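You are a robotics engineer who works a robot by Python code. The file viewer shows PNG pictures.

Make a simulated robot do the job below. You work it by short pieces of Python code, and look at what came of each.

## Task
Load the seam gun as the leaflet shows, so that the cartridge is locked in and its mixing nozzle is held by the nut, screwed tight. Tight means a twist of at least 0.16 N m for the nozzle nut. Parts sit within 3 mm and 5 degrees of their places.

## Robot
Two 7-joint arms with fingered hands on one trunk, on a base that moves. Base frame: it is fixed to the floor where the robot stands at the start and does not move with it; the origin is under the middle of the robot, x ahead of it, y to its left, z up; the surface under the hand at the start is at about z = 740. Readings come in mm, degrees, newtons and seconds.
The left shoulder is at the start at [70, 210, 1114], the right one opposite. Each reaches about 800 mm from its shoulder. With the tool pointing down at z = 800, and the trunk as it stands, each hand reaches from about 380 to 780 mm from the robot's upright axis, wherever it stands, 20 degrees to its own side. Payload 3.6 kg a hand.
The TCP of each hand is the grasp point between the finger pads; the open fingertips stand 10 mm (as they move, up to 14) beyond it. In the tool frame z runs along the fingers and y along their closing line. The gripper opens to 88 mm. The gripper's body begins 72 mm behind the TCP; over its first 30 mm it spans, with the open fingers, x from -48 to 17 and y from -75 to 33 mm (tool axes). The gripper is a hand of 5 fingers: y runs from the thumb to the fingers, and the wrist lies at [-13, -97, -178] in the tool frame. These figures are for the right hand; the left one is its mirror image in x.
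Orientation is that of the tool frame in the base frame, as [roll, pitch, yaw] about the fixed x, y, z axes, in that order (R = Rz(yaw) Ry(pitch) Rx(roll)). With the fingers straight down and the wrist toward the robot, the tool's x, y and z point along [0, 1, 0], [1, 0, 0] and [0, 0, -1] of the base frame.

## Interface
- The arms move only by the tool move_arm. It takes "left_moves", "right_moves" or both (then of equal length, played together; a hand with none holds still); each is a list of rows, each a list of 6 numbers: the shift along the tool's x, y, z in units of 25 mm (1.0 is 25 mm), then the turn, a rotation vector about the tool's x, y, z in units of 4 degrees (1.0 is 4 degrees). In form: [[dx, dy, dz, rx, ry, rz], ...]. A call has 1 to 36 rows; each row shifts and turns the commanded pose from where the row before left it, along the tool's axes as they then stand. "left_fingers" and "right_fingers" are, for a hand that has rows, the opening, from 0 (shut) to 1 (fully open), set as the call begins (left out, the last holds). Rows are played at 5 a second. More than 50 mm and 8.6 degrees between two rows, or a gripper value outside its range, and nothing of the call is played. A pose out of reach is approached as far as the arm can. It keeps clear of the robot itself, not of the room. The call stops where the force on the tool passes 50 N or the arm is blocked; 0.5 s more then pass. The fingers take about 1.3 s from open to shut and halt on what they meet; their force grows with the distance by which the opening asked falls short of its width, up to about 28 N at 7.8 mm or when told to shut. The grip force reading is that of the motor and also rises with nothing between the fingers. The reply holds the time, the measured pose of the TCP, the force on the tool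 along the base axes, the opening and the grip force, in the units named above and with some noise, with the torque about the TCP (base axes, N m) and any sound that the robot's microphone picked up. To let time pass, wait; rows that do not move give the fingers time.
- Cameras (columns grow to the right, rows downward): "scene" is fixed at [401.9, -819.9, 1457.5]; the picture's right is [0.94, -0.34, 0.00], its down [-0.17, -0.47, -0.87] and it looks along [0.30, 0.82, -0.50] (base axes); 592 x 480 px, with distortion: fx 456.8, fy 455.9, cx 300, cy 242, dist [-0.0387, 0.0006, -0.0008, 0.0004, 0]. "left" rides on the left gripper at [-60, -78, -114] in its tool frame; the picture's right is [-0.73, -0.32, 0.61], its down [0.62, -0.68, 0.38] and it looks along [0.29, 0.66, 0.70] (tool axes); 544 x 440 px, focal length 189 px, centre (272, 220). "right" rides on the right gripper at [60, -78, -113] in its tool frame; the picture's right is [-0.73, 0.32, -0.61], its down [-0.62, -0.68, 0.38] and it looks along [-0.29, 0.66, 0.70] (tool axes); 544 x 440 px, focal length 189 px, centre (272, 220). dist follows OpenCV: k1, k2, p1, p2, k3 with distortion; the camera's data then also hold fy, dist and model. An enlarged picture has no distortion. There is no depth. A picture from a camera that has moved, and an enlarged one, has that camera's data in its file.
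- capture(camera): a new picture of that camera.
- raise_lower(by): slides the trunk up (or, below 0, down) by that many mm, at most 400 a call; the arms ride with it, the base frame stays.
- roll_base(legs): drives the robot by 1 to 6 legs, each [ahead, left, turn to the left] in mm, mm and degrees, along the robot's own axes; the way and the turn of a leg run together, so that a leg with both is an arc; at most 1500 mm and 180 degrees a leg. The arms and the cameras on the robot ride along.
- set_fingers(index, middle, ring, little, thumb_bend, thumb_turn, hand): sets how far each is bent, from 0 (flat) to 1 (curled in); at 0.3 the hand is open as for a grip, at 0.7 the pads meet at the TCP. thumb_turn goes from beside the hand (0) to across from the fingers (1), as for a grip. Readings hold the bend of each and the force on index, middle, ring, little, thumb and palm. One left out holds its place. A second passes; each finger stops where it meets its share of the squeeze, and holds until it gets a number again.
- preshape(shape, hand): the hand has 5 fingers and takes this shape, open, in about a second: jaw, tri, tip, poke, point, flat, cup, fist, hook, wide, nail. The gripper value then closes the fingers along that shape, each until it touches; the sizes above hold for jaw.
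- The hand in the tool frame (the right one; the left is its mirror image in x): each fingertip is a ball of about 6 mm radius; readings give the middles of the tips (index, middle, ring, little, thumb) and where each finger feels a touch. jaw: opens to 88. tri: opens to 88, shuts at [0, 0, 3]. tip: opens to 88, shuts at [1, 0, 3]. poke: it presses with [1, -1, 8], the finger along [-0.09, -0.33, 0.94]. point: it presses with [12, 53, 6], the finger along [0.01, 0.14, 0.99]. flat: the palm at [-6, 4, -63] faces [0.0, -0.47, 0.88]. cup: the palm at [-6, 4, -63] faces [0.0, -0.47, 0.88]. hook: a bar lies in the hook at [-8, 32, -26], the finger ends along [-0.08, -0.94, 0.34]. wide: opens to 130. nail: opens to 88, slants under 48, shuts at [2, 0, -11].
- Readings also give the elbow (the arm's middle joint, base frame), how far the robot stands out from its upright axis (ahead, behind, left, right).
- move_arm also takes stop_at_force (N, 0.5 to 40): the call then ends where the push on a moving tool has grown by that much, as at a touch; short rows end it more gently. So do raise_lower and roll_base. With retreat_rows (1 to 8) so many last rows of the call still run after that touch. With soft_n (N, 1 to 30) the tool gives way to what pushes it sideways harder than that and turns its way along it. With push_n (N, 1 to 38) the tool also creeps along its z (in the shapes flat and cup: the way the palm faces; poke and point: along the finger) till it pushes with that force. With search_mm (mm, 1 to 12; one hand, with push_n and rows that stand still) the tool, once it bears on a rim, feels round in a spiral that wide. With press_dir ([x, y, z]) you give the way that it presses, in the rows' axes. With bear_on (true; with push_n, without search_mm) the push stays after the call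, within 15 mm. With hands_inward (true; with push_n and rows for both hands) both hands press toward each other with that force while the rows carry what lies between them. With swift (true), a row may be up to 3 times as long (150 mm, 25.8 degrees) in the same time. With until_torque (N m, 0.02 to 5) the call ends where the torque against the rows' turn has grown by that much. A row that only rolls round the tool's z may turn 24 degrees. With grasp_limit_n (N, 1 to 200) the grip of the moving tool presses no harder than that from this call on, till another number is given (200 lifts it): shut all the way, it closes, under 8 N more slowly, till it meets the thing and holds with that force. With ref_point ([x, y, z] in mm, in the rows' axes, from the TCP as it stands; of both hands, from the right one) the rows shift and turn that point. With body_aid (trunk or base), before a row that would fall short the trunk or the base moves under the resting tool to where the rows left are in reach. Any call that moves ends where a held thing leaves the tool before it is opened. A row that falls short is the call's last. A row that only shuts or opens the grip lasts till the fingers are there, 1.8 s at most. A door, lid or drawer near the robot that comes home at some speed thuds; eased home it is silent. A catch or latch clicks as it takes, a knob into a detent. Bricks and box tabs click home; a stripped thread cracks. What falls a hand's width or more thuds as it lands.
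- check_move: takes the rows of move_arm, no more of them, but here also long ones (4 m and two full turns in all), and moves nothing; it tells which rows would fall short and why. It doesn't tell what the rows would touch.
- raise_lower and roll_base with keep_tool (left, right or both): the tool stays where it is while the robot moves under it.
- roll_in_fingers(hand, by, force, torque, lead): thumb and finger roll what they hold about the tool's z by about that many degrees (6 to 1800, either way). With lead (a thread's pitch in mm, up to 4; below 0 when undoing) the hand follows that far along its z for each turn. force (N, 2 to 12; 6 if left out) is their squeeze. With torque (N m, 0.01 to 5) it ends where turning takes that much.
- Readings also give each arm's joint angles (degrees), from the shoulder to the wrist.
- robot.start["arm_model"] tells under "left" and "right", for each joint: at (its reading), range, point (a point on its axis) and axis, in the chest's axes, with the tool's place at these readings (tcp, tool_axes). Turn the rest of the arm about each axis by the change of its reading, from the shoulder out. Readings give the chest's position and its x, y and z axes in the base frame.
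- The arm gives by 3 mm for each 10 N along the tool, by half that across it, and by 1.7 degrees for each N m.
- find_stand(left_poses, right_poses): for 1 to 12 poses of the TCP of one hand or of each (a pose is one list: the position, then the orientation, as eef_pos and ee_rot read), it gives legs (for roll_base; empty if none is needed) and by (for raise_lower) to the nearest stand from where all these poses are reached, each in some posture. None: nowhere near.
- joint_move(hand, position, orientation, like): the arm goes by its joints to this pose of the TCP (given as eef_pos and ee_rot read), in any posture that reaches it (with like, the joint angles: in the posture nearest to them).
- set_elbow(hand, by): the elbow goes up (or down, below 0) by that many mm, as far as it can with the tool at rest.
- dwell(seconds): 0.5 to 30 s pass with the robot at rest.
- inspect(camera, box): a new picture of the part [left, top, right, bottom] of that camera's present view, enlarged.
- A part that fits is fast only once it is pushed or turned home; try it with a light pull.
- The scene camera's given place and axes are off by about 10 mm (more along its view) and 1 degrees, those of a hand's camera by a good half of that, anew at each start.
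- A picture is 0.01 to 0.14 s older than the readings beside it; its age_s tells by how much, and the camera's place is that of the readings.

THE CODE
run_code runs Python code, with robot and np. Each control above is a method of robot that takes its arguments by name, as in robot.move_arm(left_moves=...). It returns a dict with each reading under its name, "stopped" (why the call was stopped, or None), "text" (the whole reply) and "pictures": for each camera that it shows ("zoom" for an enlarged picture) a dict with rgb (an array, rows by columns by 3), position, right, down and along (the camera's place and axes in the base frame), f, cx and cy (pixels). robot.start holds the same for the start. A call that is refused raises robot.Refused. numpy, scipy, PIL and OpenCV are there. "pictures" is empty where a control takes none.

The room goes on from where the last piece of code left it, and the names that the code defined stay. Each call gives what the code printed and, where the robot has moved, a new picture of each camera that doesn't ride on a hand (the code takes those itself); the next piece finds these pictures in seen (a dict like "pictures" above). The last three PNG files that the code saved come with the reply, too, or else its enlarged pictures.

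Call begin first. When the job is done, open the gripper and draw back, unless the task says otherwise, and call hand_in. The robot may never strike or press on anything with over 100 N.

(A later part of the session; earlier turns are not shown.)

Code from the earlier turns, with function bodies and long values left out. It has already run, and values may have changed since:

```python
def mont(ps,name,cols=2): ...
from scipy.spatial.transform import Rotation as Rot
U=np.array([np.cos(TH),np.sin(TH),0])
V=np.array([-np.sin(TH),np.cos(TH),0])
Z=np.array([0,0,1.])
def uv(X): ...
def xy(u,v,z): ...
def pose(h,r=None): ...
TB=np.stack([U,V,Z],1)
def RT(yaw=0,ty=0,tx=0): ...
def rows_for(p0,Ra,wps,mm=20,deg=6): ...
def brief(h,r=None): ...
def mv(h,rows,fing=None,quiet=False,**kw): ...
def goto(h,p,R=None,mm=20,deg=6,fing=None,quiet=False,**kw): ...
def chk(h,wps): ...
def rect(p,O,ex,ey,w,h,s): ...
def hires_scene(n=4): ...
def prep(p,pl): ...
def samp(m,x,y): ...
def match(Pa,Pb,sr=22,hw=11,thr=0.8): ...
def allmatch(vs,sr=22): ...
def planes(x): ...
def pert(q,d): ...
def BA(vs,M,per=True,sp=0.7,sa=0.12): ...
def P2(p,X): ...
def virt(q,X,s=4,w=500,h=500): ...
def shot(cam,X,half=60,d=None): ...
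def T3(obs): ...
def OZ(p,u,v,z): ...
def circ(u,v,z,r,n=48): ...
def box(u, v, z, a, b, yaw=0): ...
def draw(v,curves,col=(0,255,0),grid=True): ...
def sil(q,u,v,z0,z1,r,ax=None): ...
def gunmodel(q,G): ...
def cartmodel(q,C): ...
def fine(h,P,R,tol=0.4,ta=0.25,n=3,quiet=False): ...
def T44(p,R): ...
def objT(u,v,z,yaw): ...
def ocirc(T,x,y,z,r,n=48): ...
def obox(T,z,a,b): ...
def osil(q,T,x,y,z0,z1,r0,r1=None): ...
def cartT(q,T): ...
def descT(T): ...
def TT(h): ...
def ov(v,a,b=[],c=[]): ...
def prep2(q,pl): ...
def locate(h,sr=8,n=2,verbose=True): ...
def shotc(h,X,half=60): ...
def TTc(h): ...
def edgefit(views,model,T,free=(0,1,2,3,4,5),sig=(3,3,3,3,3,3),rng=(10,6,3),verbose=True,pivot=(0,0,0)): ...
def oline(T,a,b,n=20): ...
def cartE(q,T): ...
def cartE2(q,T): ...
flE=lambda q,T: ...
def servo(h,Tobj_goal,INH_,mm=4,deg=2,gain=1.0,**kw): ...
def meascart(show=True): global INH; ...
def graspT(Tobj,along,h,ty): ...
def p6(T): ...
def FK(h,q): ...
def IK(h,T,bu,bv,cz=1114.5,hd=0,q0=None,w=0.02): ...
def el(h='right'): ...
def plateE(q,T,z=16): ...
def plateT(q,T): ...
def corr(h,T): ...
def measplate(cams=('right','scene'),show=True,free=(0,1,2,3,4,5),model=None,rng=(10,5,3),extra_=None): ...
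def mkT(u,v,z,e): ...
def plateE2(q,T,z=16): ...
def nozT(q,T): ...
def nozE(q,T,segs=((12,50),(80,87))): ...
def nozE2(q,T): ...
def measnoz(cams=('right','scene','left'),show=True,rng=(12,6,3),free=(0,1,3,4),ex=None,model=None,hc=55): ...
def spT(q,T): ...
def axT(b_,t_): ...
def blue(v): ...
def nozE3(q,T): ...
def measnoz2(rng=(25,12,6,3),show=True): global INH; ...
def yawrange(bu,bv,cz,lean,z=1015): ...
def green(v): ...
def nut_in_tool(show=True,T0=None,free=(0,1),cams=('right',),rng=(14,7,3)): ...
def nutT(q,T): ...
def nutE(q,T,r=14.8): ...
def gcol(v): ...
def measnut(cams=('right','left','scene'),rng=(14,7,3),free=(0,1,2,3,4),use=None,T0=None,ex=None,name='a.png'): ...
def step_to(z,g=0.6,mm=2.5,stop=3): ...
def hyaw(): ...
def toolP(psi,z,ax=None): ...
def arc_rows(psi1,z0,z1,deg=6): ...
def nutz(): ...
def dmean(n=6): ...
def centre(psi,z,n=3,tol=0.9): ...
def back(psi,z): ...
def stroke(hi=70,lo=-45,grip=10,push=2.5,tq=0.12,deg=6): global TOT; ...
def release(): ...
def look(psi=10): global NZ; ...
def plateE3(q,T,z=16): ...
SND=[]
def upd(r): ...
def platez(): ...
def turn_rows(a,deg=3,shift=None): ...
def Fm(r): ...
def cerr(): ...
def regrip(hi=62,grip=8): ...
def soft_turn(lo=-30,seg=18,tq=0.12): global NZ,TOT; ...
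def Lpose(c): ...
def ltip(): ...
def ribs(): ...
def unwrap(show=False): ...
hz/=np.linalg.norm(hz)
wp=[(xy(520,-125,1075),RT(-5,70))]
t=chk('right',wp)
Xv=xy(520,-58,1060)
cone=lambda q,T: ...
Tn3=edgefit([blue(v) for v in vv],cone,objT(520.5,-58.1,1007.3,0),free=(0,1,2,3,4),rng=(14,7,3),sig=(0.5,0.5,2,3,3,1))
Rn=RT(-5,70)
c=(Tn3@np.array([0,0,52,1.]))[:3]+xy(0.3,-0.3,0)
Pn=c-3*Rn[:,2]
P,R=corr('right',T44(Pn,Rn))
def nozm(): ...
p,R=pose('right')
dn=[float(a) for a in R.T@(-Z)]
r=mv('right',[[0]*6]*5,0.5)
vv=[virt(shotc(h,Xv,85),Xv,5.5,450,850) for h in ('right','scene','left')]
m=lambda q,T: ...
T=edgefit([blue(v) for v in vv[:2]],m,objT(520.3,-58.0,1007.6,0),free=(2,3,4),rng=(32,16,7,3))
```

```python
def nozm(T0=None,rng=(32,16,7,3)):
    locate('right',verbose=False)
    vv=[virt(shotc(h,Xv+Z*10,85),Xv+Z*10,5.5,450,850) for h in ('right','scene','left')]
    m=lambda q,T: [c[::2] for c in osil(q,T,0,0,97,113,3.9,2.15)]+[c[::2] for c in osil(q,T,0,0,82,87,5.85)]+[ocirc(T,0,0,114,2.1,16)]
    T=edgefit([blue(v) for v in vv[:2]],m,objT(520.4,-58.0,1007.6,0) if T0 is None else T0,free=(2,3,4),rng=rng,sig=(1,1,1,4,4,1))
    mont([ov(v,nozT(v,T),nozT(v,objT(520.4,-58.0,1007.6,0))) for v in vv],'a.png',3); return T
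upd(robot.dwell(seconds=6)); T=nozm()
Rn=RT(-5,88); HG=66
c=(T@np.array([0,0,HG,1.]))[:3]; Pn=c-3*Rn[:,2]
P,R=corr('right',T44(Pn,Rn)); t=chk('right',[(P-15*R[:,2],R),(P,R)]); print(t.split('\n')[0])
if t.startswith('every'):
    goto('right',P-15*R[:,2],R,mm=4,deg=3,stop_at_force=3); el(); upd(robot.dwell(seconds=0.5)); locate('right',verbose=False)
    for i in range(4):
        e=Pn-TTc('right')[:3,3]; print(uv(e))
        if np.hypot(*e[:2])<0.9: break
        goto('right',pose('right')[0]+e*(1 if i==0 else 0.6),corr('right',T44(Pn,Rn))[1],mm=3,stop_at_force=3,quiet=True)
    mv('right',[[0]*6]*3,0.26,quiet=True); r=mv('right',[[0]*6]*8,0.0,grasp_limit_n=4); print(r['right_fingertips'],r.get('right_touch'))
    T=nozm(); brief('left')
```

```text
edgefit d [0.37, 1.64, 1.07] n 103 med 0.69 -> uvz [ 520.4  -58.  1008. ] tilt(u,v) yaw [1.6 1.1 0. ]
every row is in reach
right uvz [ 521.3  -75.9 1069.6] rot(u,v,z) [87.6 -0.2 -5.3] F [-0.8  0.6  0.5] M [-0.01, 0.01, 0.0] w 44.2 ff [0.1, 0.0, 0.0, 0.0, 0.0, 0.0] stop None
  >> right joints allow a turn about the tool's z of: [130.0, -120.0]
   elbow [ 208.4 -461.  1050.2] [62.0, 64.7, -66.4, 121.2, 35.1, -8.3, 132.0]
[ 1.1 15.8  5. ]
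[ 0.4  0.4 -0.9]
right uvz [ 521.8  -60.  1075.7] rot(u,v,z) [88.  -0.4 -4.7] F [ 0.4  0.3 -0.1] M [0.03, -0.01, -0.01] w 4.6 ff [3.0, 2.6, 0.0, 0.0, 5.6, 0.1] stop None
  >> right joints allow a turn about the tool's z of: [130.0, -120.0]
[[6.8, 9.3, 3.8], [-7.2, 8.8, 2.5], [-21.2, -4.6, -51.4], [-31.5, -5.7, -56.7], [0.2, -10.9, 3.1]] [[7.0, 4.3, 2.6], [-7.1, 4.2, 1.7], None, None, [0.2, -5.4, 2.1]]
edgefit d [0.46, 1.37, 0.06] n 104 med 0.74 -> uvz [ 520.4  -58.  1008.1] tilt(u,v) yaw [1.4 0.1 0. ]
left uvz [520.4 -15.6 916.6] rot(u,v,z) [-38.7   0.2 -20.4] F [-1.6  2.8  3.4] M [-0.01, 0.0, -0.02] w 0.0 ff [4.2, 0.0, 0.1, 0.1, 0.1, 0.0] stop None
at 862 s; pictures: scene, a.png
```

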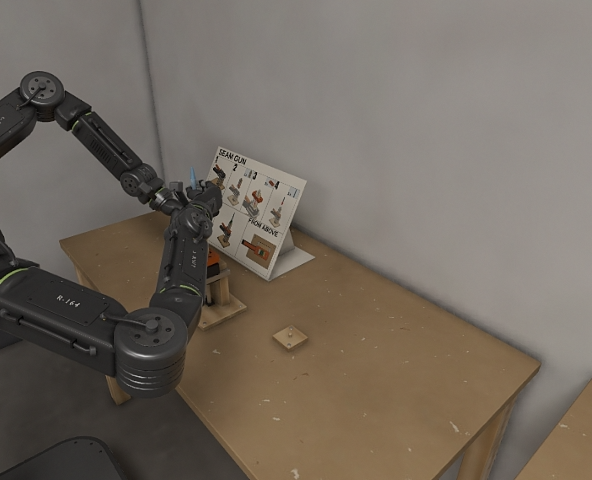

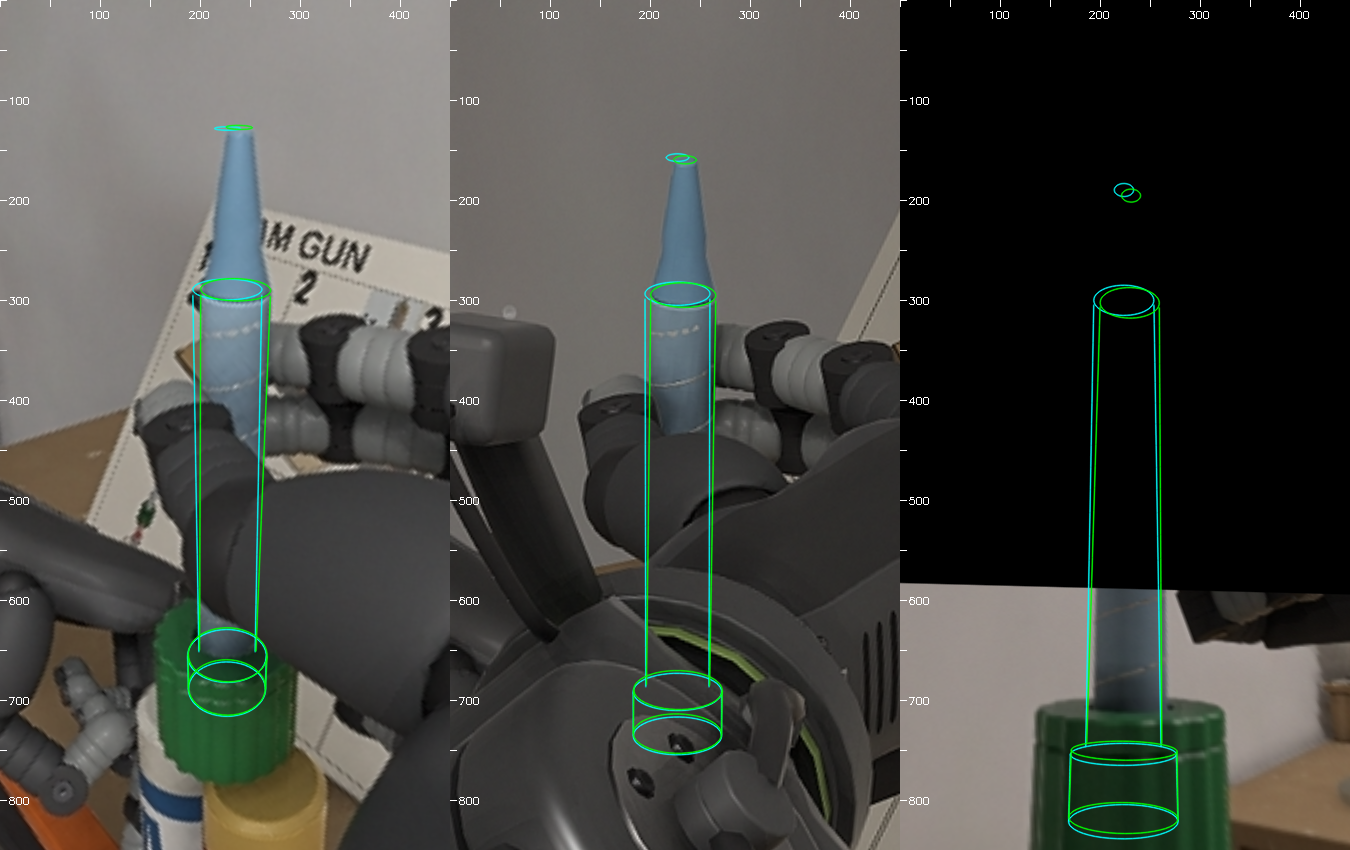

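```python
mv('right',[[0]*6]*3,0.0,grasp_limit_n=12,quiet=True)
def tilt_err(T): return (xy(520.4,-58.0,1007.6+HG)-(T@np.array([0,0,HG,1.]))[:3])*[1,1,0]
def straighten(n=4):
    global T
    for i in range(n):
        T=nozm(); e=tilt_err(T)
        if np.linalg.norm(e)<0.55: break
        p,R=pose('right'); r=mv('right',rows_for(p,R,[(p+0.6*e,R)],0.6,1)+[[0]*6]*2,quiet=True); print('  moved',uv(0.6*e),'F',Fm(r))
straighten()
p,R=pose('right'); dn=[float(a) for a in R.T@(-Z)]
r=mv('right',[[0]*6]*14,push_n=11,press_dir=dn); print('push',Fm(r),uv(pose('right')[0]-p)); T=nozm()
r=mv('right',[[0]*6]*8,push_n=2,press_dir=dn,quiet=True); print(Fm(r))
straighten()
r=mv('right',[[0]*6]*6,0.5); upd(robot.dwell(seconds=1)); T=nozm(); print(SND)
```

```text
edgefit d [0.42, 2.03, 0.05] n 105 med 0.68 -> uvz [ 520.4  -58.  1008. ] tilt(u,v) yaw [2.  0.1 0. ]
  moved [-0.   1.4 -0. ] F [0.3 0.  2. ]
edgefit d [0.18, 1.11, -0.27] n 104 med 0.65 -> uvz [ 520.4  -58.  1007.8] tilt(u,v) yaw [ 1.1 -0.3 -0. ]
  moved [ 0.2  0.8 -0. ] F [ 0.1 -0.3  2.2]
edgefit d [0.2, 1.01, -0.2] n 104 med 0.61 -> uvz [ 520.4  -58.  1007.8] tilt(u,v) yaw [ 1.  -0.2 -0. ]
  moved [ 0.1  0.7 -0. ] F [ 0.6 -0.1  1.9]
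edgefit d [0.53, 0.78, -1.07] n 107 med 0.72 -> uvz [ 520.4  -58.  1008.1] tilt(u,v) yaw [ 0.8 -1.1 -0. ]
  moved [ 0.7  0.5 -0. ] F [-0.3 -0.4  0.1]
right uvz [ 521.   -53.4 1068.9] rot(u,v,z) [88.1 -0.5 -4.6] F [-2.   6.6  8. ] M [-0.04, -0.01, 0.03] w 1.7 ff [5.0, 2.9, 0.0, 0.1, 9.2, 0.0] stop None
  >> right joints allow a turn about the tool's z of: [140.0, -120.0]
push [-0.7  4.2  6.8] [-1.6  2.8 -6.7]
edgefit d [-7.66, -9.41, 8.46] n 65 med 0.61 -> uvz [520.4 -58.  999.9] tilt(u,v) yaw [-9.5  8.4 -0.7]
   SOUND 871.4 heard: pop
[-1.6  3.5  3.8]
edgefit d [0.0, -0.0, 0.0] n 4 med 1.47 -> uvz [ 520.4  -58.  1007.6] tilt(u,v) yaw [-0.  0. -0.]
right uvz [ 522.1  -56.2 1067.3] rot(u,v,z) [88.1 -0.3 -4.9] F [-0.4 -0.3  0.5] M [-0.04, -0.02, -0.03] w 44.1 ff [0.0, 0.0, 0.0, 0.1, 0.1, 0.0] stop None
  >> right joints allow a turn about the tool's z of: [140.0, -120.0]
edgefit d [0.36, 2.07, 0.86] n 108 med 0.56 -> uvz [ 520.4  -58.  1008. ] tilt(u,v) yaw [2.1 0.9 0. ]
[(474.1, 'heard: snap'), (618.5, 'heard: pop'), (650.6, 'heard: snap'), (871.4, 'heard: pop')]
at 875 s; pictures: scene, a.png
```

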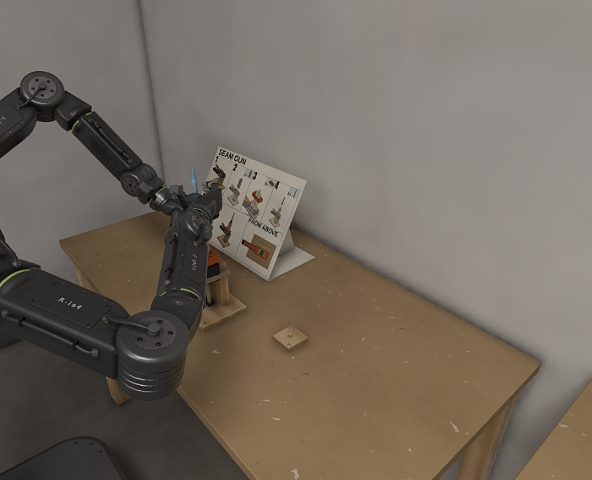

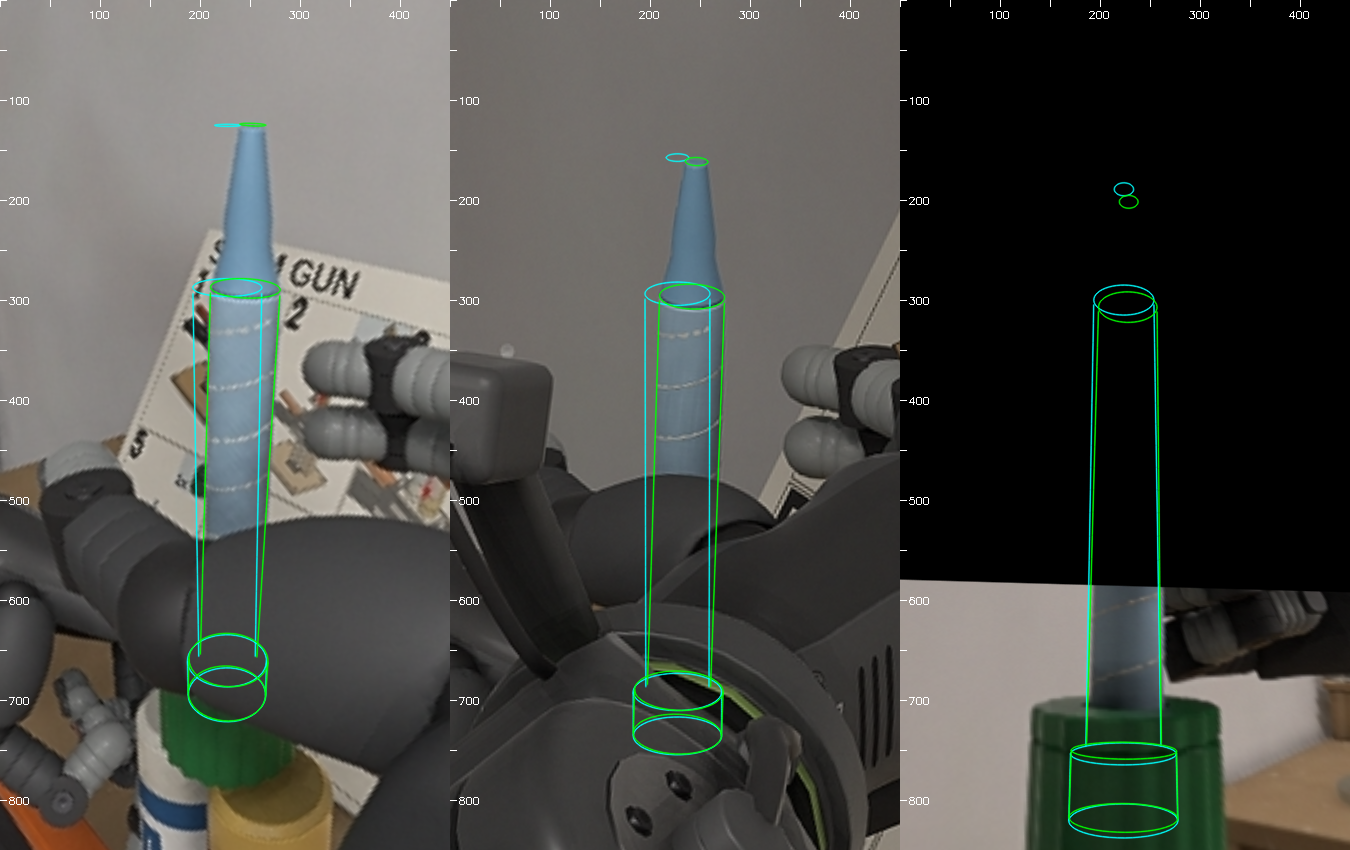

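```python
brief('left'); print(ltip())
p,R=pose('right'); goto('right',p-R[:,2]*50+Z*5,mm=6,stop_at_force=3)
brief('left')
dl=[float(a) for a in pose('left')[1].T@(-Z)]
r=mv('left',[[0]*6]*10,push_n=10,press_dir=dl); print(ltip(),SND)
upd(robot.dwell(seconds=0.5)); locate('left',verbose=False); locate('right',verbose=False)
Xp=xy(520,-58,960); mont([virt(shotc(h,Xp,90),Xp,4.5,700,800) for h in ('right','left')],'b.png',2)
T=nozm()
```

```text
left uvz [520.7 -16.1 917.7] rot(u,v,z) [-38.7   0.2 -20.4] F [0.  2.  3.3] M [-0.03, 0.02, 0.01] w 0.0 ff [3.7, 0.0, 0.1, 0.1, 0.1, 0.0] stop None
[520.9 -19.9 916.4]
right uvz [ 518.4 -107.3 1073.8] rot(u,v,z) [88.1 -0.3 -4.9] F [ 1.   0.6 -1.2] M [0.0, 0.01, -0.02] w 44.1 ff [0.1, 0.1, 0.0, 0.1, 0.0, 0.0] stop None
  >> right joints allow a turn about the tool's z of: [0.0, -110.0]
left uvz [519.8 -17.  916.7] rot(u,v,z) [-38.7   0.2 -20.4] F [-0.4  1.4  1.7] M [0.04, 0.01, 0.01] w 0.0 ff [2.3, 0.0, 0.0, 0.0, 0.0, 0.0] stop None
   SOUND 879.9 heard: snap
left uvz [520.1 -16.7 916.6] rot(u,v,z) [-38.8   0.  -20.4] F [ 0.3  2.1 12.4] M [-0.06, 0.02, 0.0] w 0.0 ff [11.9, 0.0, 0.0, 0.0, 0.0, 0.0] stop None
  >> left joints allow a turn about the tool's z of: [0.0, 0.0] | heard: snap
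[518.8 -19.5 916.2] [(474.1, 'heard: snap'), (618.5, 'heard: pop'), (650.6, 'heard: snap'), (871.4, 'heard: pop'), (879.9, 'heard: snap')]
edgefit d [0.55, 2.23, 0.71] n 108 med 0.56 -> uvz [ 520.4  -58.  1008.2] tilt(u,v) yaw [2.2 0.7 0. ]
at 880 s; pictures: scene, b.png, a.png
```

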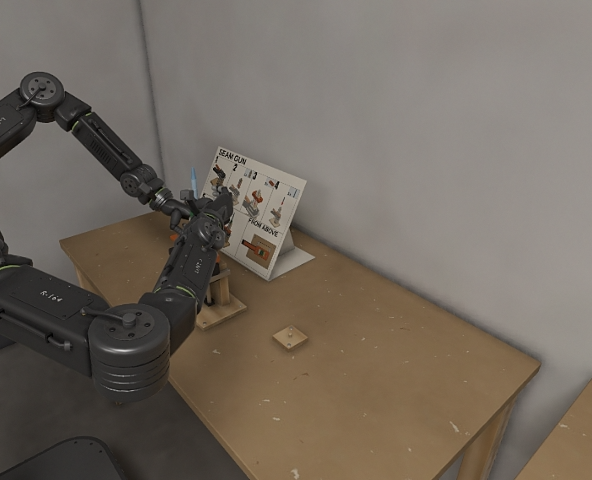

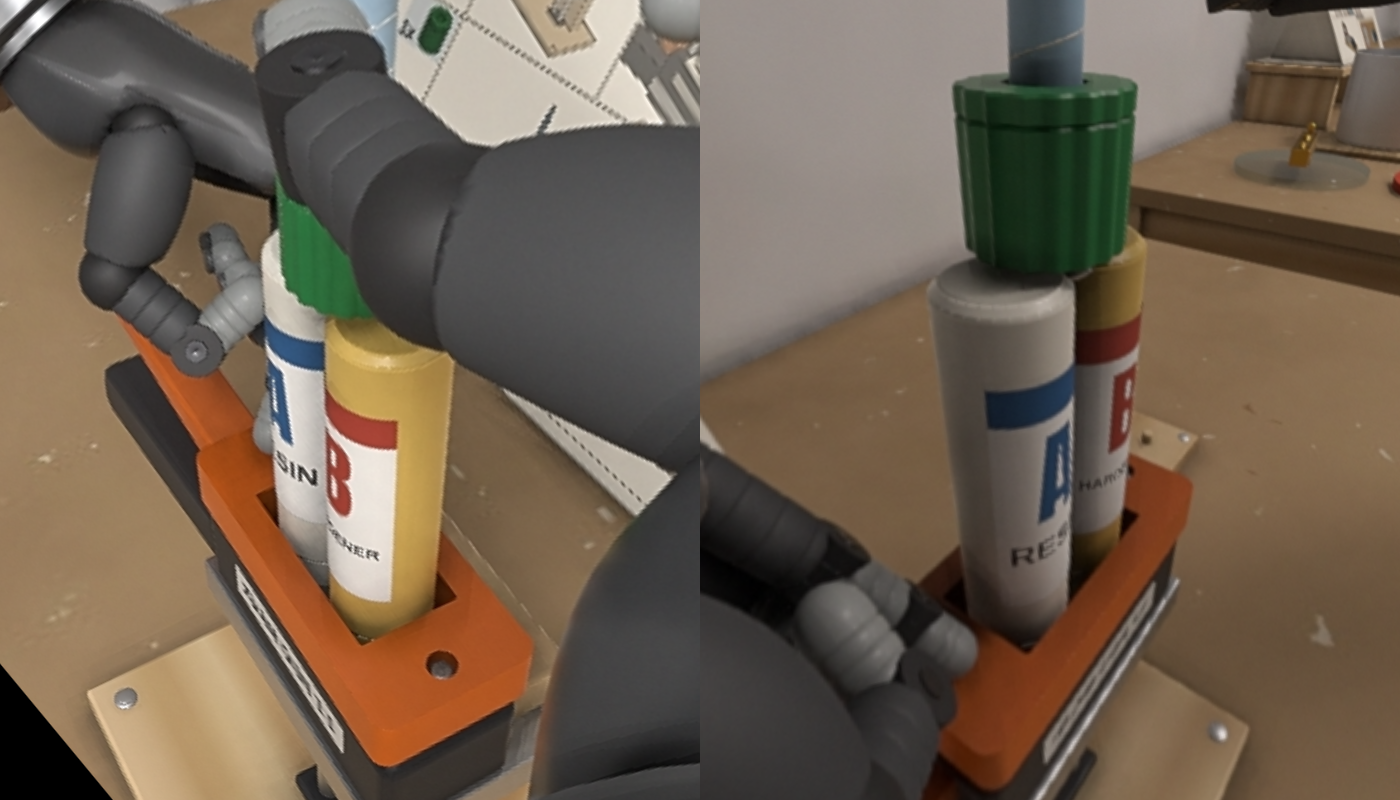

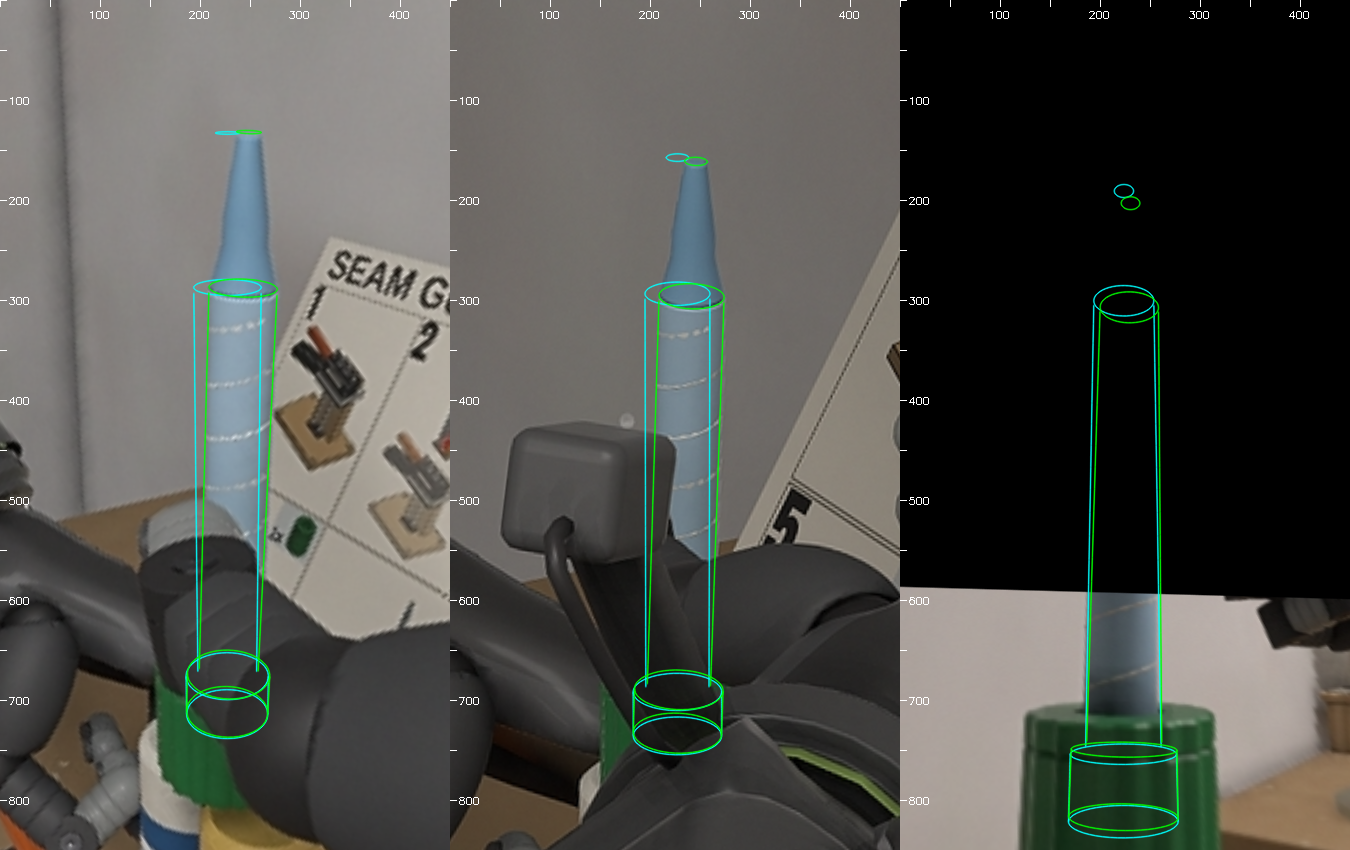

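```python
import inspect as _i
print(SND[-8:])
r=robot.dwell(seconds=0.5)
print(r['text'])
```

```text
[(474.1, 'heard: snap'), (618.5, 'heard: pop'), (650.6, 'heard: snap'), (871.4, 'heard: pop'), (879.9, 'heard: snap')]
time_s: 880.9
left_eef_pos: [492.0, 168.3, 916.7]
left_ee_rot: [180.0, 38.8, 90.3]
left_wrist_force: [-1.4, 1.9, 11.7]
left_mean force: [-1.08, 1.75, 11.18]
left_moment: [-0.02, 0.0, -0.01]
left_width: 0.0
left_gripper_force: 0.1
left_shape: poke
left_bend: [0.72, 0.93, 0.95, 0.96, 1.0, 1.0]
left_finger forces: [10.7, 0.0, 0.0, 0.1, 0.0, 0.0]
left_fingertips: [[-1.8, 0.6, 2.0], [7.0, -2.8, -38.6], [20.7, -6.2, -45.7], [31.0, -7.5, -52.1], [-5.7, -3.3, -33.5]]
left_touch: [[0.7, 1.8, 8.2], -, -, -, -]
left_joint angles: [120.5, 18.5, -144.1, 103.5, 113.6, 5.9, 56.4]
left_elbow: [207.6, 406.0, 1242.3]
right_eef_pos: [522.2, 81.6, 1075.6]
right_ee_rot: [166.1, -88.1, 119.8]
right_wrist_force: [0.8, 0.5, -0.1]
right_mean force: [-0.19, -0.1, -0.1]
right_moment: [0.02, 0.0, 0.02]
right_width: 44.1
right_gripper_force: 0.0
right_shape: tri
right_bend: [0.5, 0.5, 0.95, 0.96, 0.5, 1.0]
right_finger forces: [0.1, 0.0, 0.0, 0.0, 0.1, 0.1]
right_fingertips: [[6.5, 28.6, 4.1], [-7.2, 28.2, 3.3], [-21.2, -5.8, -46.9], [-30.1, -6.5, -51.7], [-0.2, -29.0, 2.0]]
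right_joint angles: [71.1, 70.7, -76.7, 120.2, 41.2, -0.5, 129.7]
right_elbow: [345.5, -377.3, 1074.6]
trunk travel left (down, up): [-648.0, 292.0]
robot x, y, heading: [-10.6, 17.1, 20.3]
stands out: [575.0, 267.0, 362.0, 560.0]
chest position: [-5.8, 15.3, 1112.7]
chest axes: [[0.9369, 0.3496, -0.0012], [-0.3496, 0.9369, 0.0002], [0.0012, 0.0002, 1.0]]
at 881 s; pictures: scene
```

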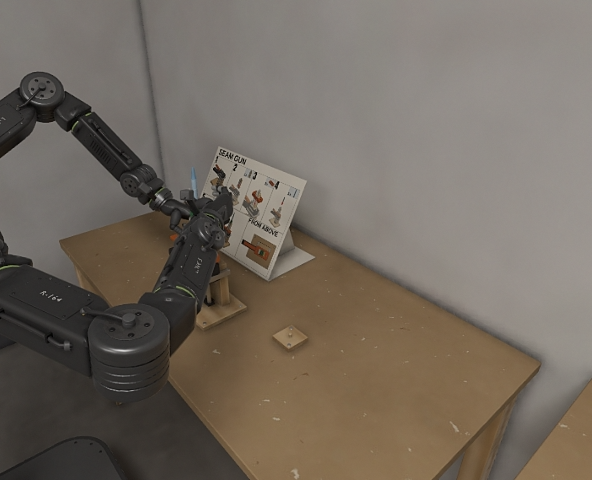

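```python
T=nozm()
print(uv(T[:3,3]), np.degrees(TB.T@Rot.from_matrix(T[:3,:3]@objT(520.4,-58.0,1007.6,0)[:3,:3].T).as_rotvec()))
print('tip', uv((T@np.array([0,0,114,1.]))[:3]))
from PIL import Image
a=robot.capture(camera='right')['pictures']['right']['rgb']; b=robot.capture(camera='left')['pictures']['left']['rgb']
Image.fromarray(np.hstack([a,b])).save('b.png')
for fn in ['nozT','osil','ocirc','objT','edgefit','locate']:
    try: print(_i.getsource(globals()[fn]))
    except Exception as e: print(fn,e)
```

```text
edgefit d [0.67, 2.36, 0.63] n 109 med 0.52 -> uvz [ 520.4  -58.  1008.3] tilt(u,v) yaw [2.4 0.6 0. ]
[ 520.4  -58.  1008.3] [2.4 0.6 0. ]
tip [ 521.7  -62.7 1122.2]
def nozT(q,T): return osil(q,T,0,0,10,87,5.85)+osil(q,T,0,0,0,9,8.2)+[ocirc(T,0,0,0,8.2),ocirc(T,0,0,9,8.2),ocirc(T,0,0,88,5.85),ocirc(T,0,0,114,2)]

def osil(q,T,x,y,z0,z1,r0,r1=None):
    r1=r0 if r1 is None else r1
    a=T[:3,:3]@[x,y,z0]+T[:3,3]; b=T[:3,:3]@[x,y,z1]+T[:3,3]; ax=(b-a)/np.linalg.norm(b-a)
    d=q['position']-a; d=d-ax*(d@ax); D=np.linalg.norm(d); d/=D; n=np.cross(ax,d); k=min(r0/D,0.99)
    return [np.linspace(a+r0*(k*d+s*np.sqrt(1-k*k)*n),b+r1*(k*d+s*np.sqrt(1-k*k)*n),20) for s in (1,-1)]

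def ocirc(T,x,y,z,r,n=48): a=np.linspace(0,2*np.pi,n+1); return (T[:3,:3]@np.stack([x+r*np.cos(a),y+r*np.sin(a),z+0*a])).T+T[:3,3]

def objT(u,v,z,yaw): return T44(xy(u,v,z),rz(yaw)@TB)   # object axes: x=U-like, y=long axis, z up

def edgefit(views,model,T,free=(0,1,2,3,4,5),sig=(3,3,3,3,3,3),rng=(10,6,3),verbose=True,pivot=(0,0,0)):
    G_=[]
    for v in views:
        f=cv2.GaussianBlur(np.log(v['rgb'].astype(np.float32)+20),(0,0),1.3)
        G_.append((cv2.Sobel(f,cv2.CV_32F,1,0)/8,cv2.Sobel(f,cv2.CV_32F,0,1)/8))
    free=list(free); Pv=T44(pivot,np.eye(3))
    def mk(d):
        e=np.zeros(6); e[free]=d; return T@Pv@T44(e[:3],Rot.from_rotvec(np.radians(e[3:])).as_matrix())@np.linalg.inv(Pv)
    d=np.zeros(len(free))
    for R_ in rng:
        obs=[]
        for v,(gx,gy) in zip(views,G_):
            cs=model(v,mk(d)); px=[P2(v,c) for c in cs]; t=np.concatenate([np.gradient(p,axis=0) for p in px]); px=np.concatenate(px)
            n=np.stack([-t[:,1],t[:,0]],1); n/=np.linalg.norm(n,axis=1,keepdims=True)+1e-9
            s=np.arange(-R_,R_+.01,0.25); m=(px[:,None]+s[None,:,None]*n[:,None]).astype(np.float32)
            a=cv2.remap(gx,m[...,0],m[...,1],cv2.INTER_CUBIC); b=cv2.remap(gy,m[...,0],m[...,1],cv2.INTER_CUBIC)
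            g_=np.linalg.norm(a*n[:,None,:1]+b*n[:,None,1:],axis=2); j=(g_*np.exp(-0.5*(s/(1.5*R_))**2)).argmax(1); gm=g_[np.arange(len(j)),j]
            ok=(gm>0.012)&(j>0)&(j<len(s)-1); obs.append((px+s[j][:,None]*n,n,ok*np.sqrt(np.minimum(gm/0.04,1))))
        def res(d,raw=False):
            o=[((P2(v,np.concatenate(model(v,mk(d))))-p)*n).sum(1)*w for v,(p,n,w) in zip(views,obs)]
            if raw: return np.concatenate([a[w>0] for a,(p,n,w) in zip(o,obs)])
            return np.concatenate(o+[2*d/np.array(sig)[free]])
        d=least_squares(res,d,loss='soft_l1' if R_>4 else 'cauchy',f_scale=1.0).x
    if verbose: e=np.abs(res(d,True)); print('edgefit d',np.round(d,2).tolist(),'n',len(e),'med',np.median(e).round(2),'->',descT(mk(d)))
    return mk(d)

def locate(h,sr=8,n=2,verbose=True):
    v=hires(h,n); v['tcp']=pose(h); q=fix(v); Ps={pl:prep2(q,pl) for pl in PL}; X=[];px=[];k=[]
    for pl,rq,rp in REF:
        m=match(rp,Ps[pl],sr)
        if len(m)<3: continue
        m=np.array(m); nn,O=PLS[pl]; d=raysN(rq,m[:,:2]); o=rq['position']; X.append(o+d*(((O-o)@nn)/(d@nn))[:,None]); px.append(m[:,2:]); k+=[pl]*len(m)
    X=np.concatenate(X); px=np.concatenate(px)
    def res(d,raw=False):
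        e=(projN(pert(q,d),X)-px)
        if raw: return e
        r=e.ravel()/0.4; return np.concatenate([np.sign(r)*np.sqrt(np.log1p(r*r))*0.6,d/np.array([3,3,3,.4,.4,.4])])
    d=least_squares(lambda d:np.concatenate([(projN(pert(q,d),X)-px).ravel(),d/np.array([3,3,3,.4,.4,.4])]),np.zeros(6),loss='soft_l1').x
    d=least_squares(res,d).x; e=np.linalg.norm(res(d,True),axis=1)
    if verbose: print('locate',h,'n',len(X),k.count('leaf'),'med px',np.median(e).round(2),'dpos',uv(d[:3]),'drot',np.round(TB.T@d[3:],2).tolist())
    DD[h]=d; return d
at 881 s; pictures: a.png, b.png
```

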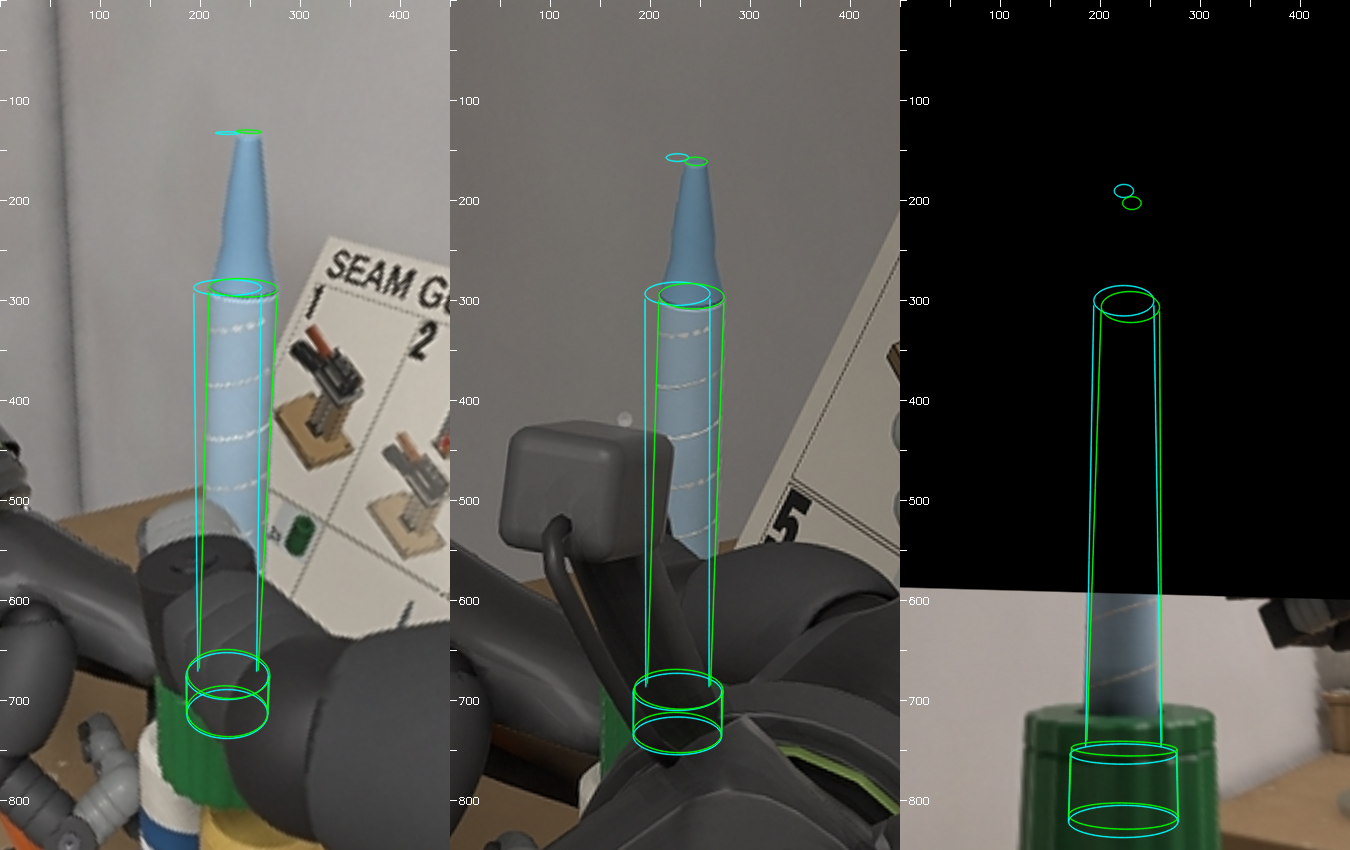

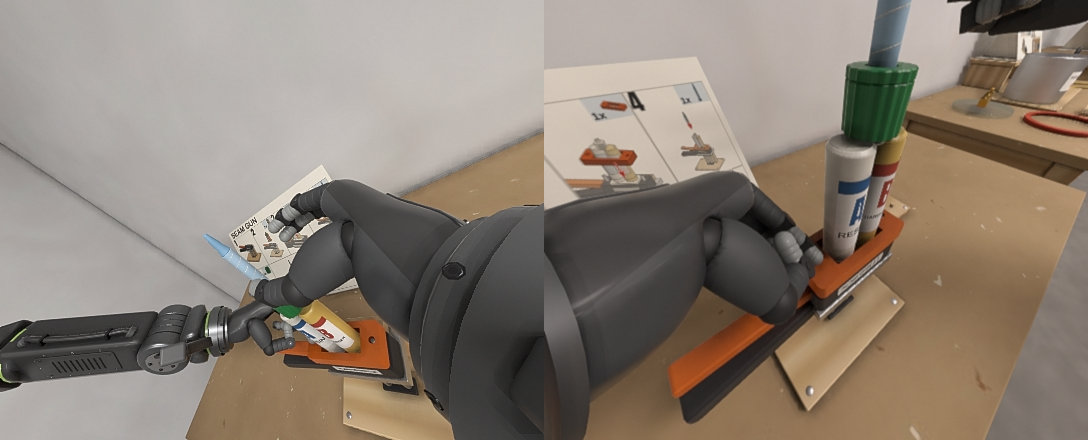

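```python
r=mv('right',[[0]*6]*8,fing=0.0,grasp_limit_n=4)
print(r['right_fingertips'], r['right_finger forces'], r['right_width'])
tips=np.array(r['right_fingertips'])
Rn=RT(-5,88)
def groove_T(u,v,z,gp=np.array([0,-0.5,12.9])):
    return T44(xy(u,v,z)-Rn@gp,Rn)
locate('right')
p,R=corr('right',groove_T(521.0,-61.0-6,1078))
r=goto('right',p,R,mm=5,stop_at_force=3)
r=upd(robot.dwell(seconds=0.5))
T=nozm()
gp=np.array([0,-0.5,12.9,1])
print('groove at',uv((TTc('right')@gp)[:3]), 'tips',[uv((TTc('right')@np.append(t,1))[:3]) for t in np.array(r['right_fingertips'])[[0,1,4]]])
print(Fm(r), r['right_finger forces'], r['left_mean force'], SND[-2:])
```

```text
right uvz [ 518.2 -107.5 1074.7] rot(u,v,z) [88.  -0.4 -4.8] F [-0.3  0.   0.4] M [0.03, -0.01, 0.0] w 0.1 ff [0.1, 0.1, 0.0, 0.0, 0.0, 0.0] stop None
  >> right joints allow a turn about the tool's z of: [0.0, -110.0]
[[6.7, 1.5, 3.6], [-8.4, 1.6, 4.1], [-21.0, -4.5, -52.5], [-30.8, -4.6, -57.1], [-0.1, -5.1, 2.1]] [0.1, 0.1, 0.0, 0.0, 0.0, 0.0] 0.1
locate right n 310 263 med px 0.09 dpos [-1.8 -2.4 -0.2] drot [-0.13, 0.14, 0.05]
right uvz [ 522.7  -78.1 1077.2] rot(u,v,z) [88.4  0.1 -5.2] F [ 0.2 -0.2  0.4] M [-0.02, 0.02, -0.03] w 0.1 ff [0.1, 0.0, 0.1, 0.0, 0.1, 0.0] stop None
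  >> right joints allow a turn about the tool's z of: [130.0, -120.0]
edgefit d [0.44, 2.07, 0.77] n 108 med 0.66 -> uvz [ 520.4  -58.  1008. ] tilt(u,v) yaw [2.1 0.8 0. ]
groove at [ 522.1  -66.4 1075.6] tips [array([ 523.3,  -75.7, 1082.6]), array([ 523.3,  -75.6, 1067.4]), array([ 516.6,  -76.8, 1075.8])]
[-0.   0.4  0.1] [0.0, 0.0, 0.0, 0.0, 0.0, 0.0] [3.63, 2.08, 5.15] [(871.4, 'heard: pop'), (879.9, 'heard: snap')]
at 887 s; pictures: scene, a.png
```

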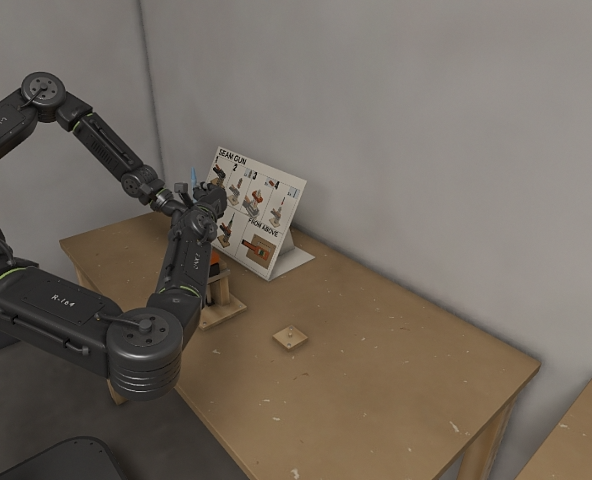

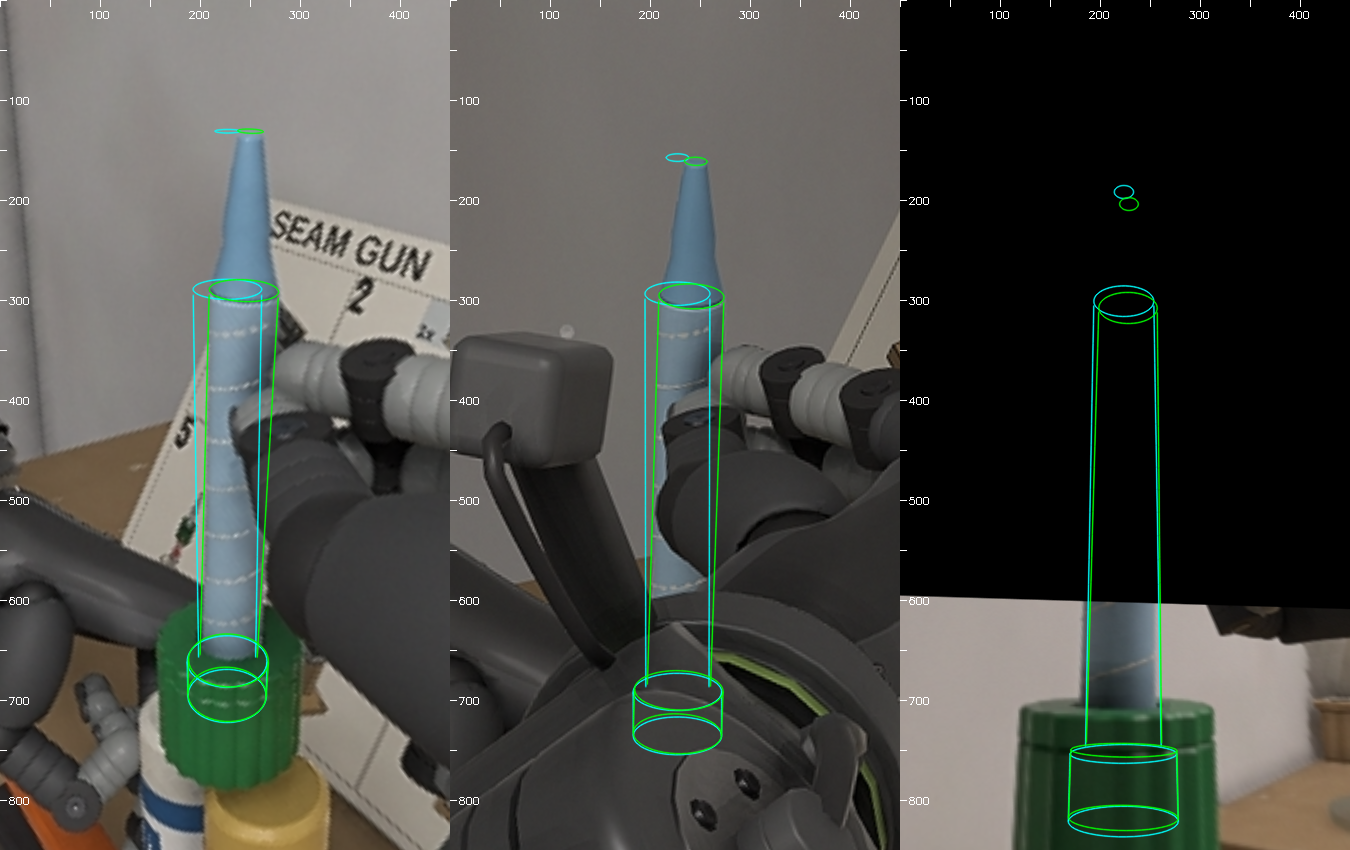

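```python
pl_,Rl_=pose('left'); dl=(Rl_.T@(-Z)).tolist()
r=mv('left',[[0]*6]*10,push_n=10,press_dir=dl)
def nstep(du,dv,dz=0,n=2):
    p,R=pose('right'); d=R.T@(U*du+V*dv+Z*dz)/25/n
    r=mv('right',[list(d)+[0,0,0]]*n+[[0]*6]*3,quiet=True)
    tips=[uv((TTc('right')@np.append(t,1))[:3]) for t in np.array(r['right_fingertips'])[[0,1,4]]]
    print('tips',tips[0],tips[2],'F',Fm(r).round(1),'ff',r['right_finger forces'],'L',r['left_wrist_force'],SND[-1])
    return r
for i in range(4):
    r=nstep(0.15,1.0)
    T=nozm()
    if np.linalg.norm(Fm(r))>1.5: break
```

```text
left uvz [521.9 -16.7 914.9] rot(u,v,z) [-38.9  -0.1 -20.2] F [ 3.6 -0.1  7.9] M [0.03, 0.02, 0.03] w 0.0 ff [11.3, 0.0, 0.0, 0.0, 0.0, 0.0] stop None
  >> left joints allow a turn about the tool's z of: [0.0, 0.0]
tips [ 523.6  -74.5 1082.7] [ 516.9  -75.6 1075.9] F [ 0.4  0.1 -0.2] ff [0.0, 0.0, 0.0, 0.1, 0.1, 0.0] L [3.2, 2.3, 9.4] (879.9, 'heard: snap')
edgefit d [0.5, 2.18, 0.73] n 108 med 0.46 -> uvz [ 520.4  -58.  1008.1] tilt(u,v) yaw [2.2 0.7 0. ]
tips [ 523.   -72.8 1083.4] [ 516.2  -73.9 1076.6] F [-0.1  0.2  0.2] ff [0.1, 0.1, 0.0, 0.0, 0.0, 0.0] L [4.0, 2.5, 9.3] (879.9, 'heard: snap')
edgefit d [0.52, 2.19, 0.72] n 108 med 0.56 -> uvz [ 520.4  -58.  1008.1] tilt(u,v) yaw [2.2 0.7 0. ]
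tips [ 524.1  -73.5 1084.3] [ 517.3  -74.6 1077.6] F [-0.2  0.2 -0.1] ff [0.0, 0.0, 0.0, 0.0, 0.0, 0.0] L [5.5, 4.7, 7.3] (879.9, 'heard: snap')
edgefit d [0.49, 1.53, 0.76] n 107 med 0.58 -> uvz [ 520.4  -58.  1008.1] tilt(u,v) yaw [1.5 0.8 0. ]
tips [ 523.6  -71.6 1082.9] [ 516.9  -72.7 1076.2] F [-0.3  0.   0.2] ff [0.0, 0.1, 0.1, 0.0, 0.0, 0.0] L [6.2, 3.2, 8.5] (879.9, 'heard: snap')
edgefit d [0.34, 0.67, 0.84] n 106 med 0.61 -> uvz [ 520.4  -58.  1007.9] tilt(u,v) yaw [0.7 0.8 0. ]
at 895 s; pictures: scene, a.png
```

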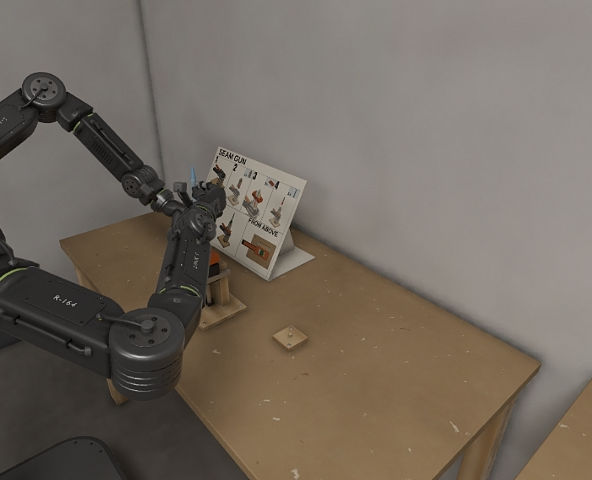

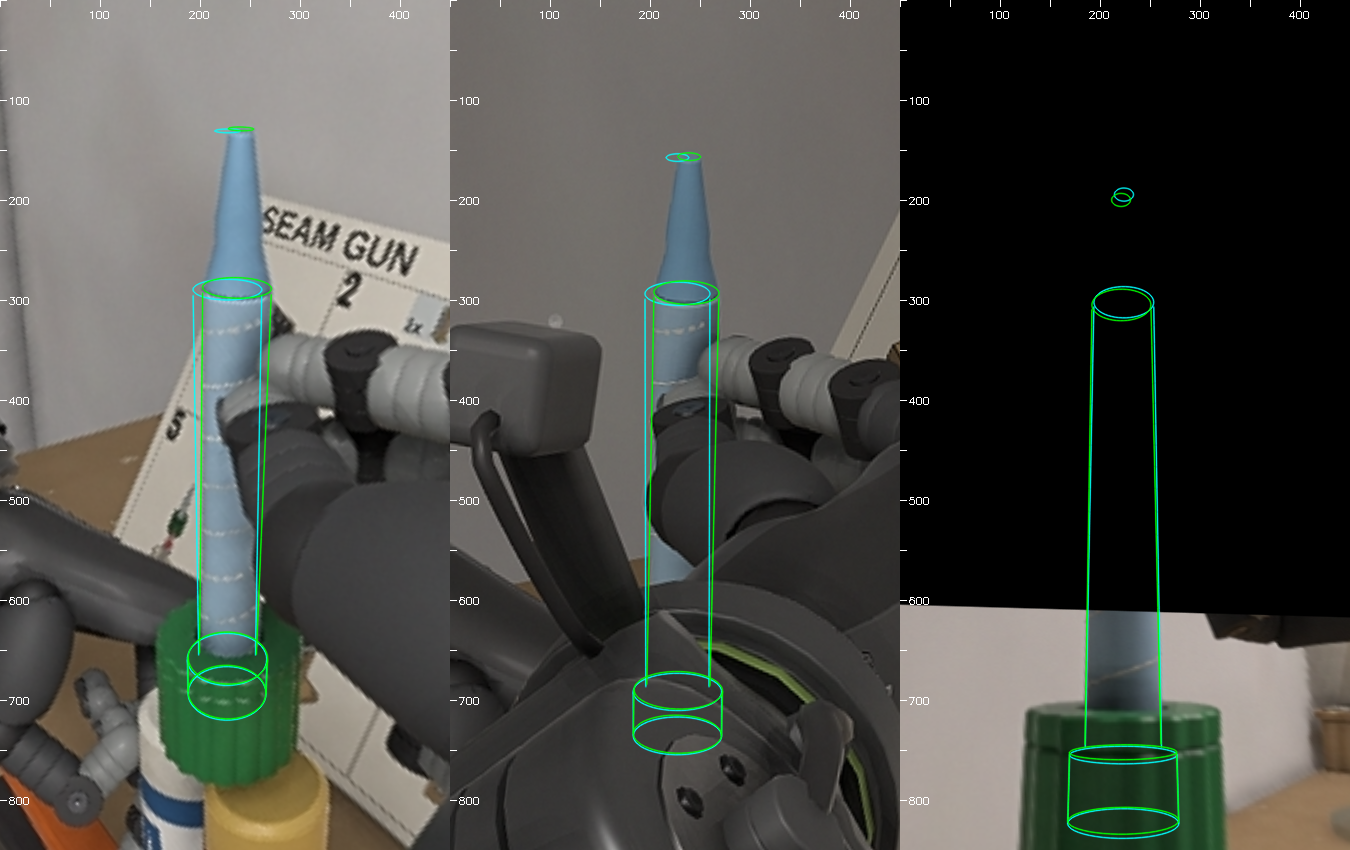

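```python
r=nstep(-0.6,0.6)
T=nozm()
print('tip', uv((T@np.array([0,0,114,1.]))[:3]))
```

```text
tips [ 522.7  -70.7 1083.4] [ 516.   -71.8 1076.6] F [-0.1 -0.3  0.1] ff [0.0, 0.1, 0.1, 0.0, 0.0, 0.1] L [6.3, 3.6, 9.1] (879.9, 'heard: snap')
edgefit d [0.42, 0.34, 0.58] n 104 med 0.6 -> uvz [ 520.4  -58.  1008. ] tilt(u,v) yaw [0.3 0.6 0. ]
tip [ 521.6  -58.7 1122. ]
at 897 s; pictures: scene, a.png
```

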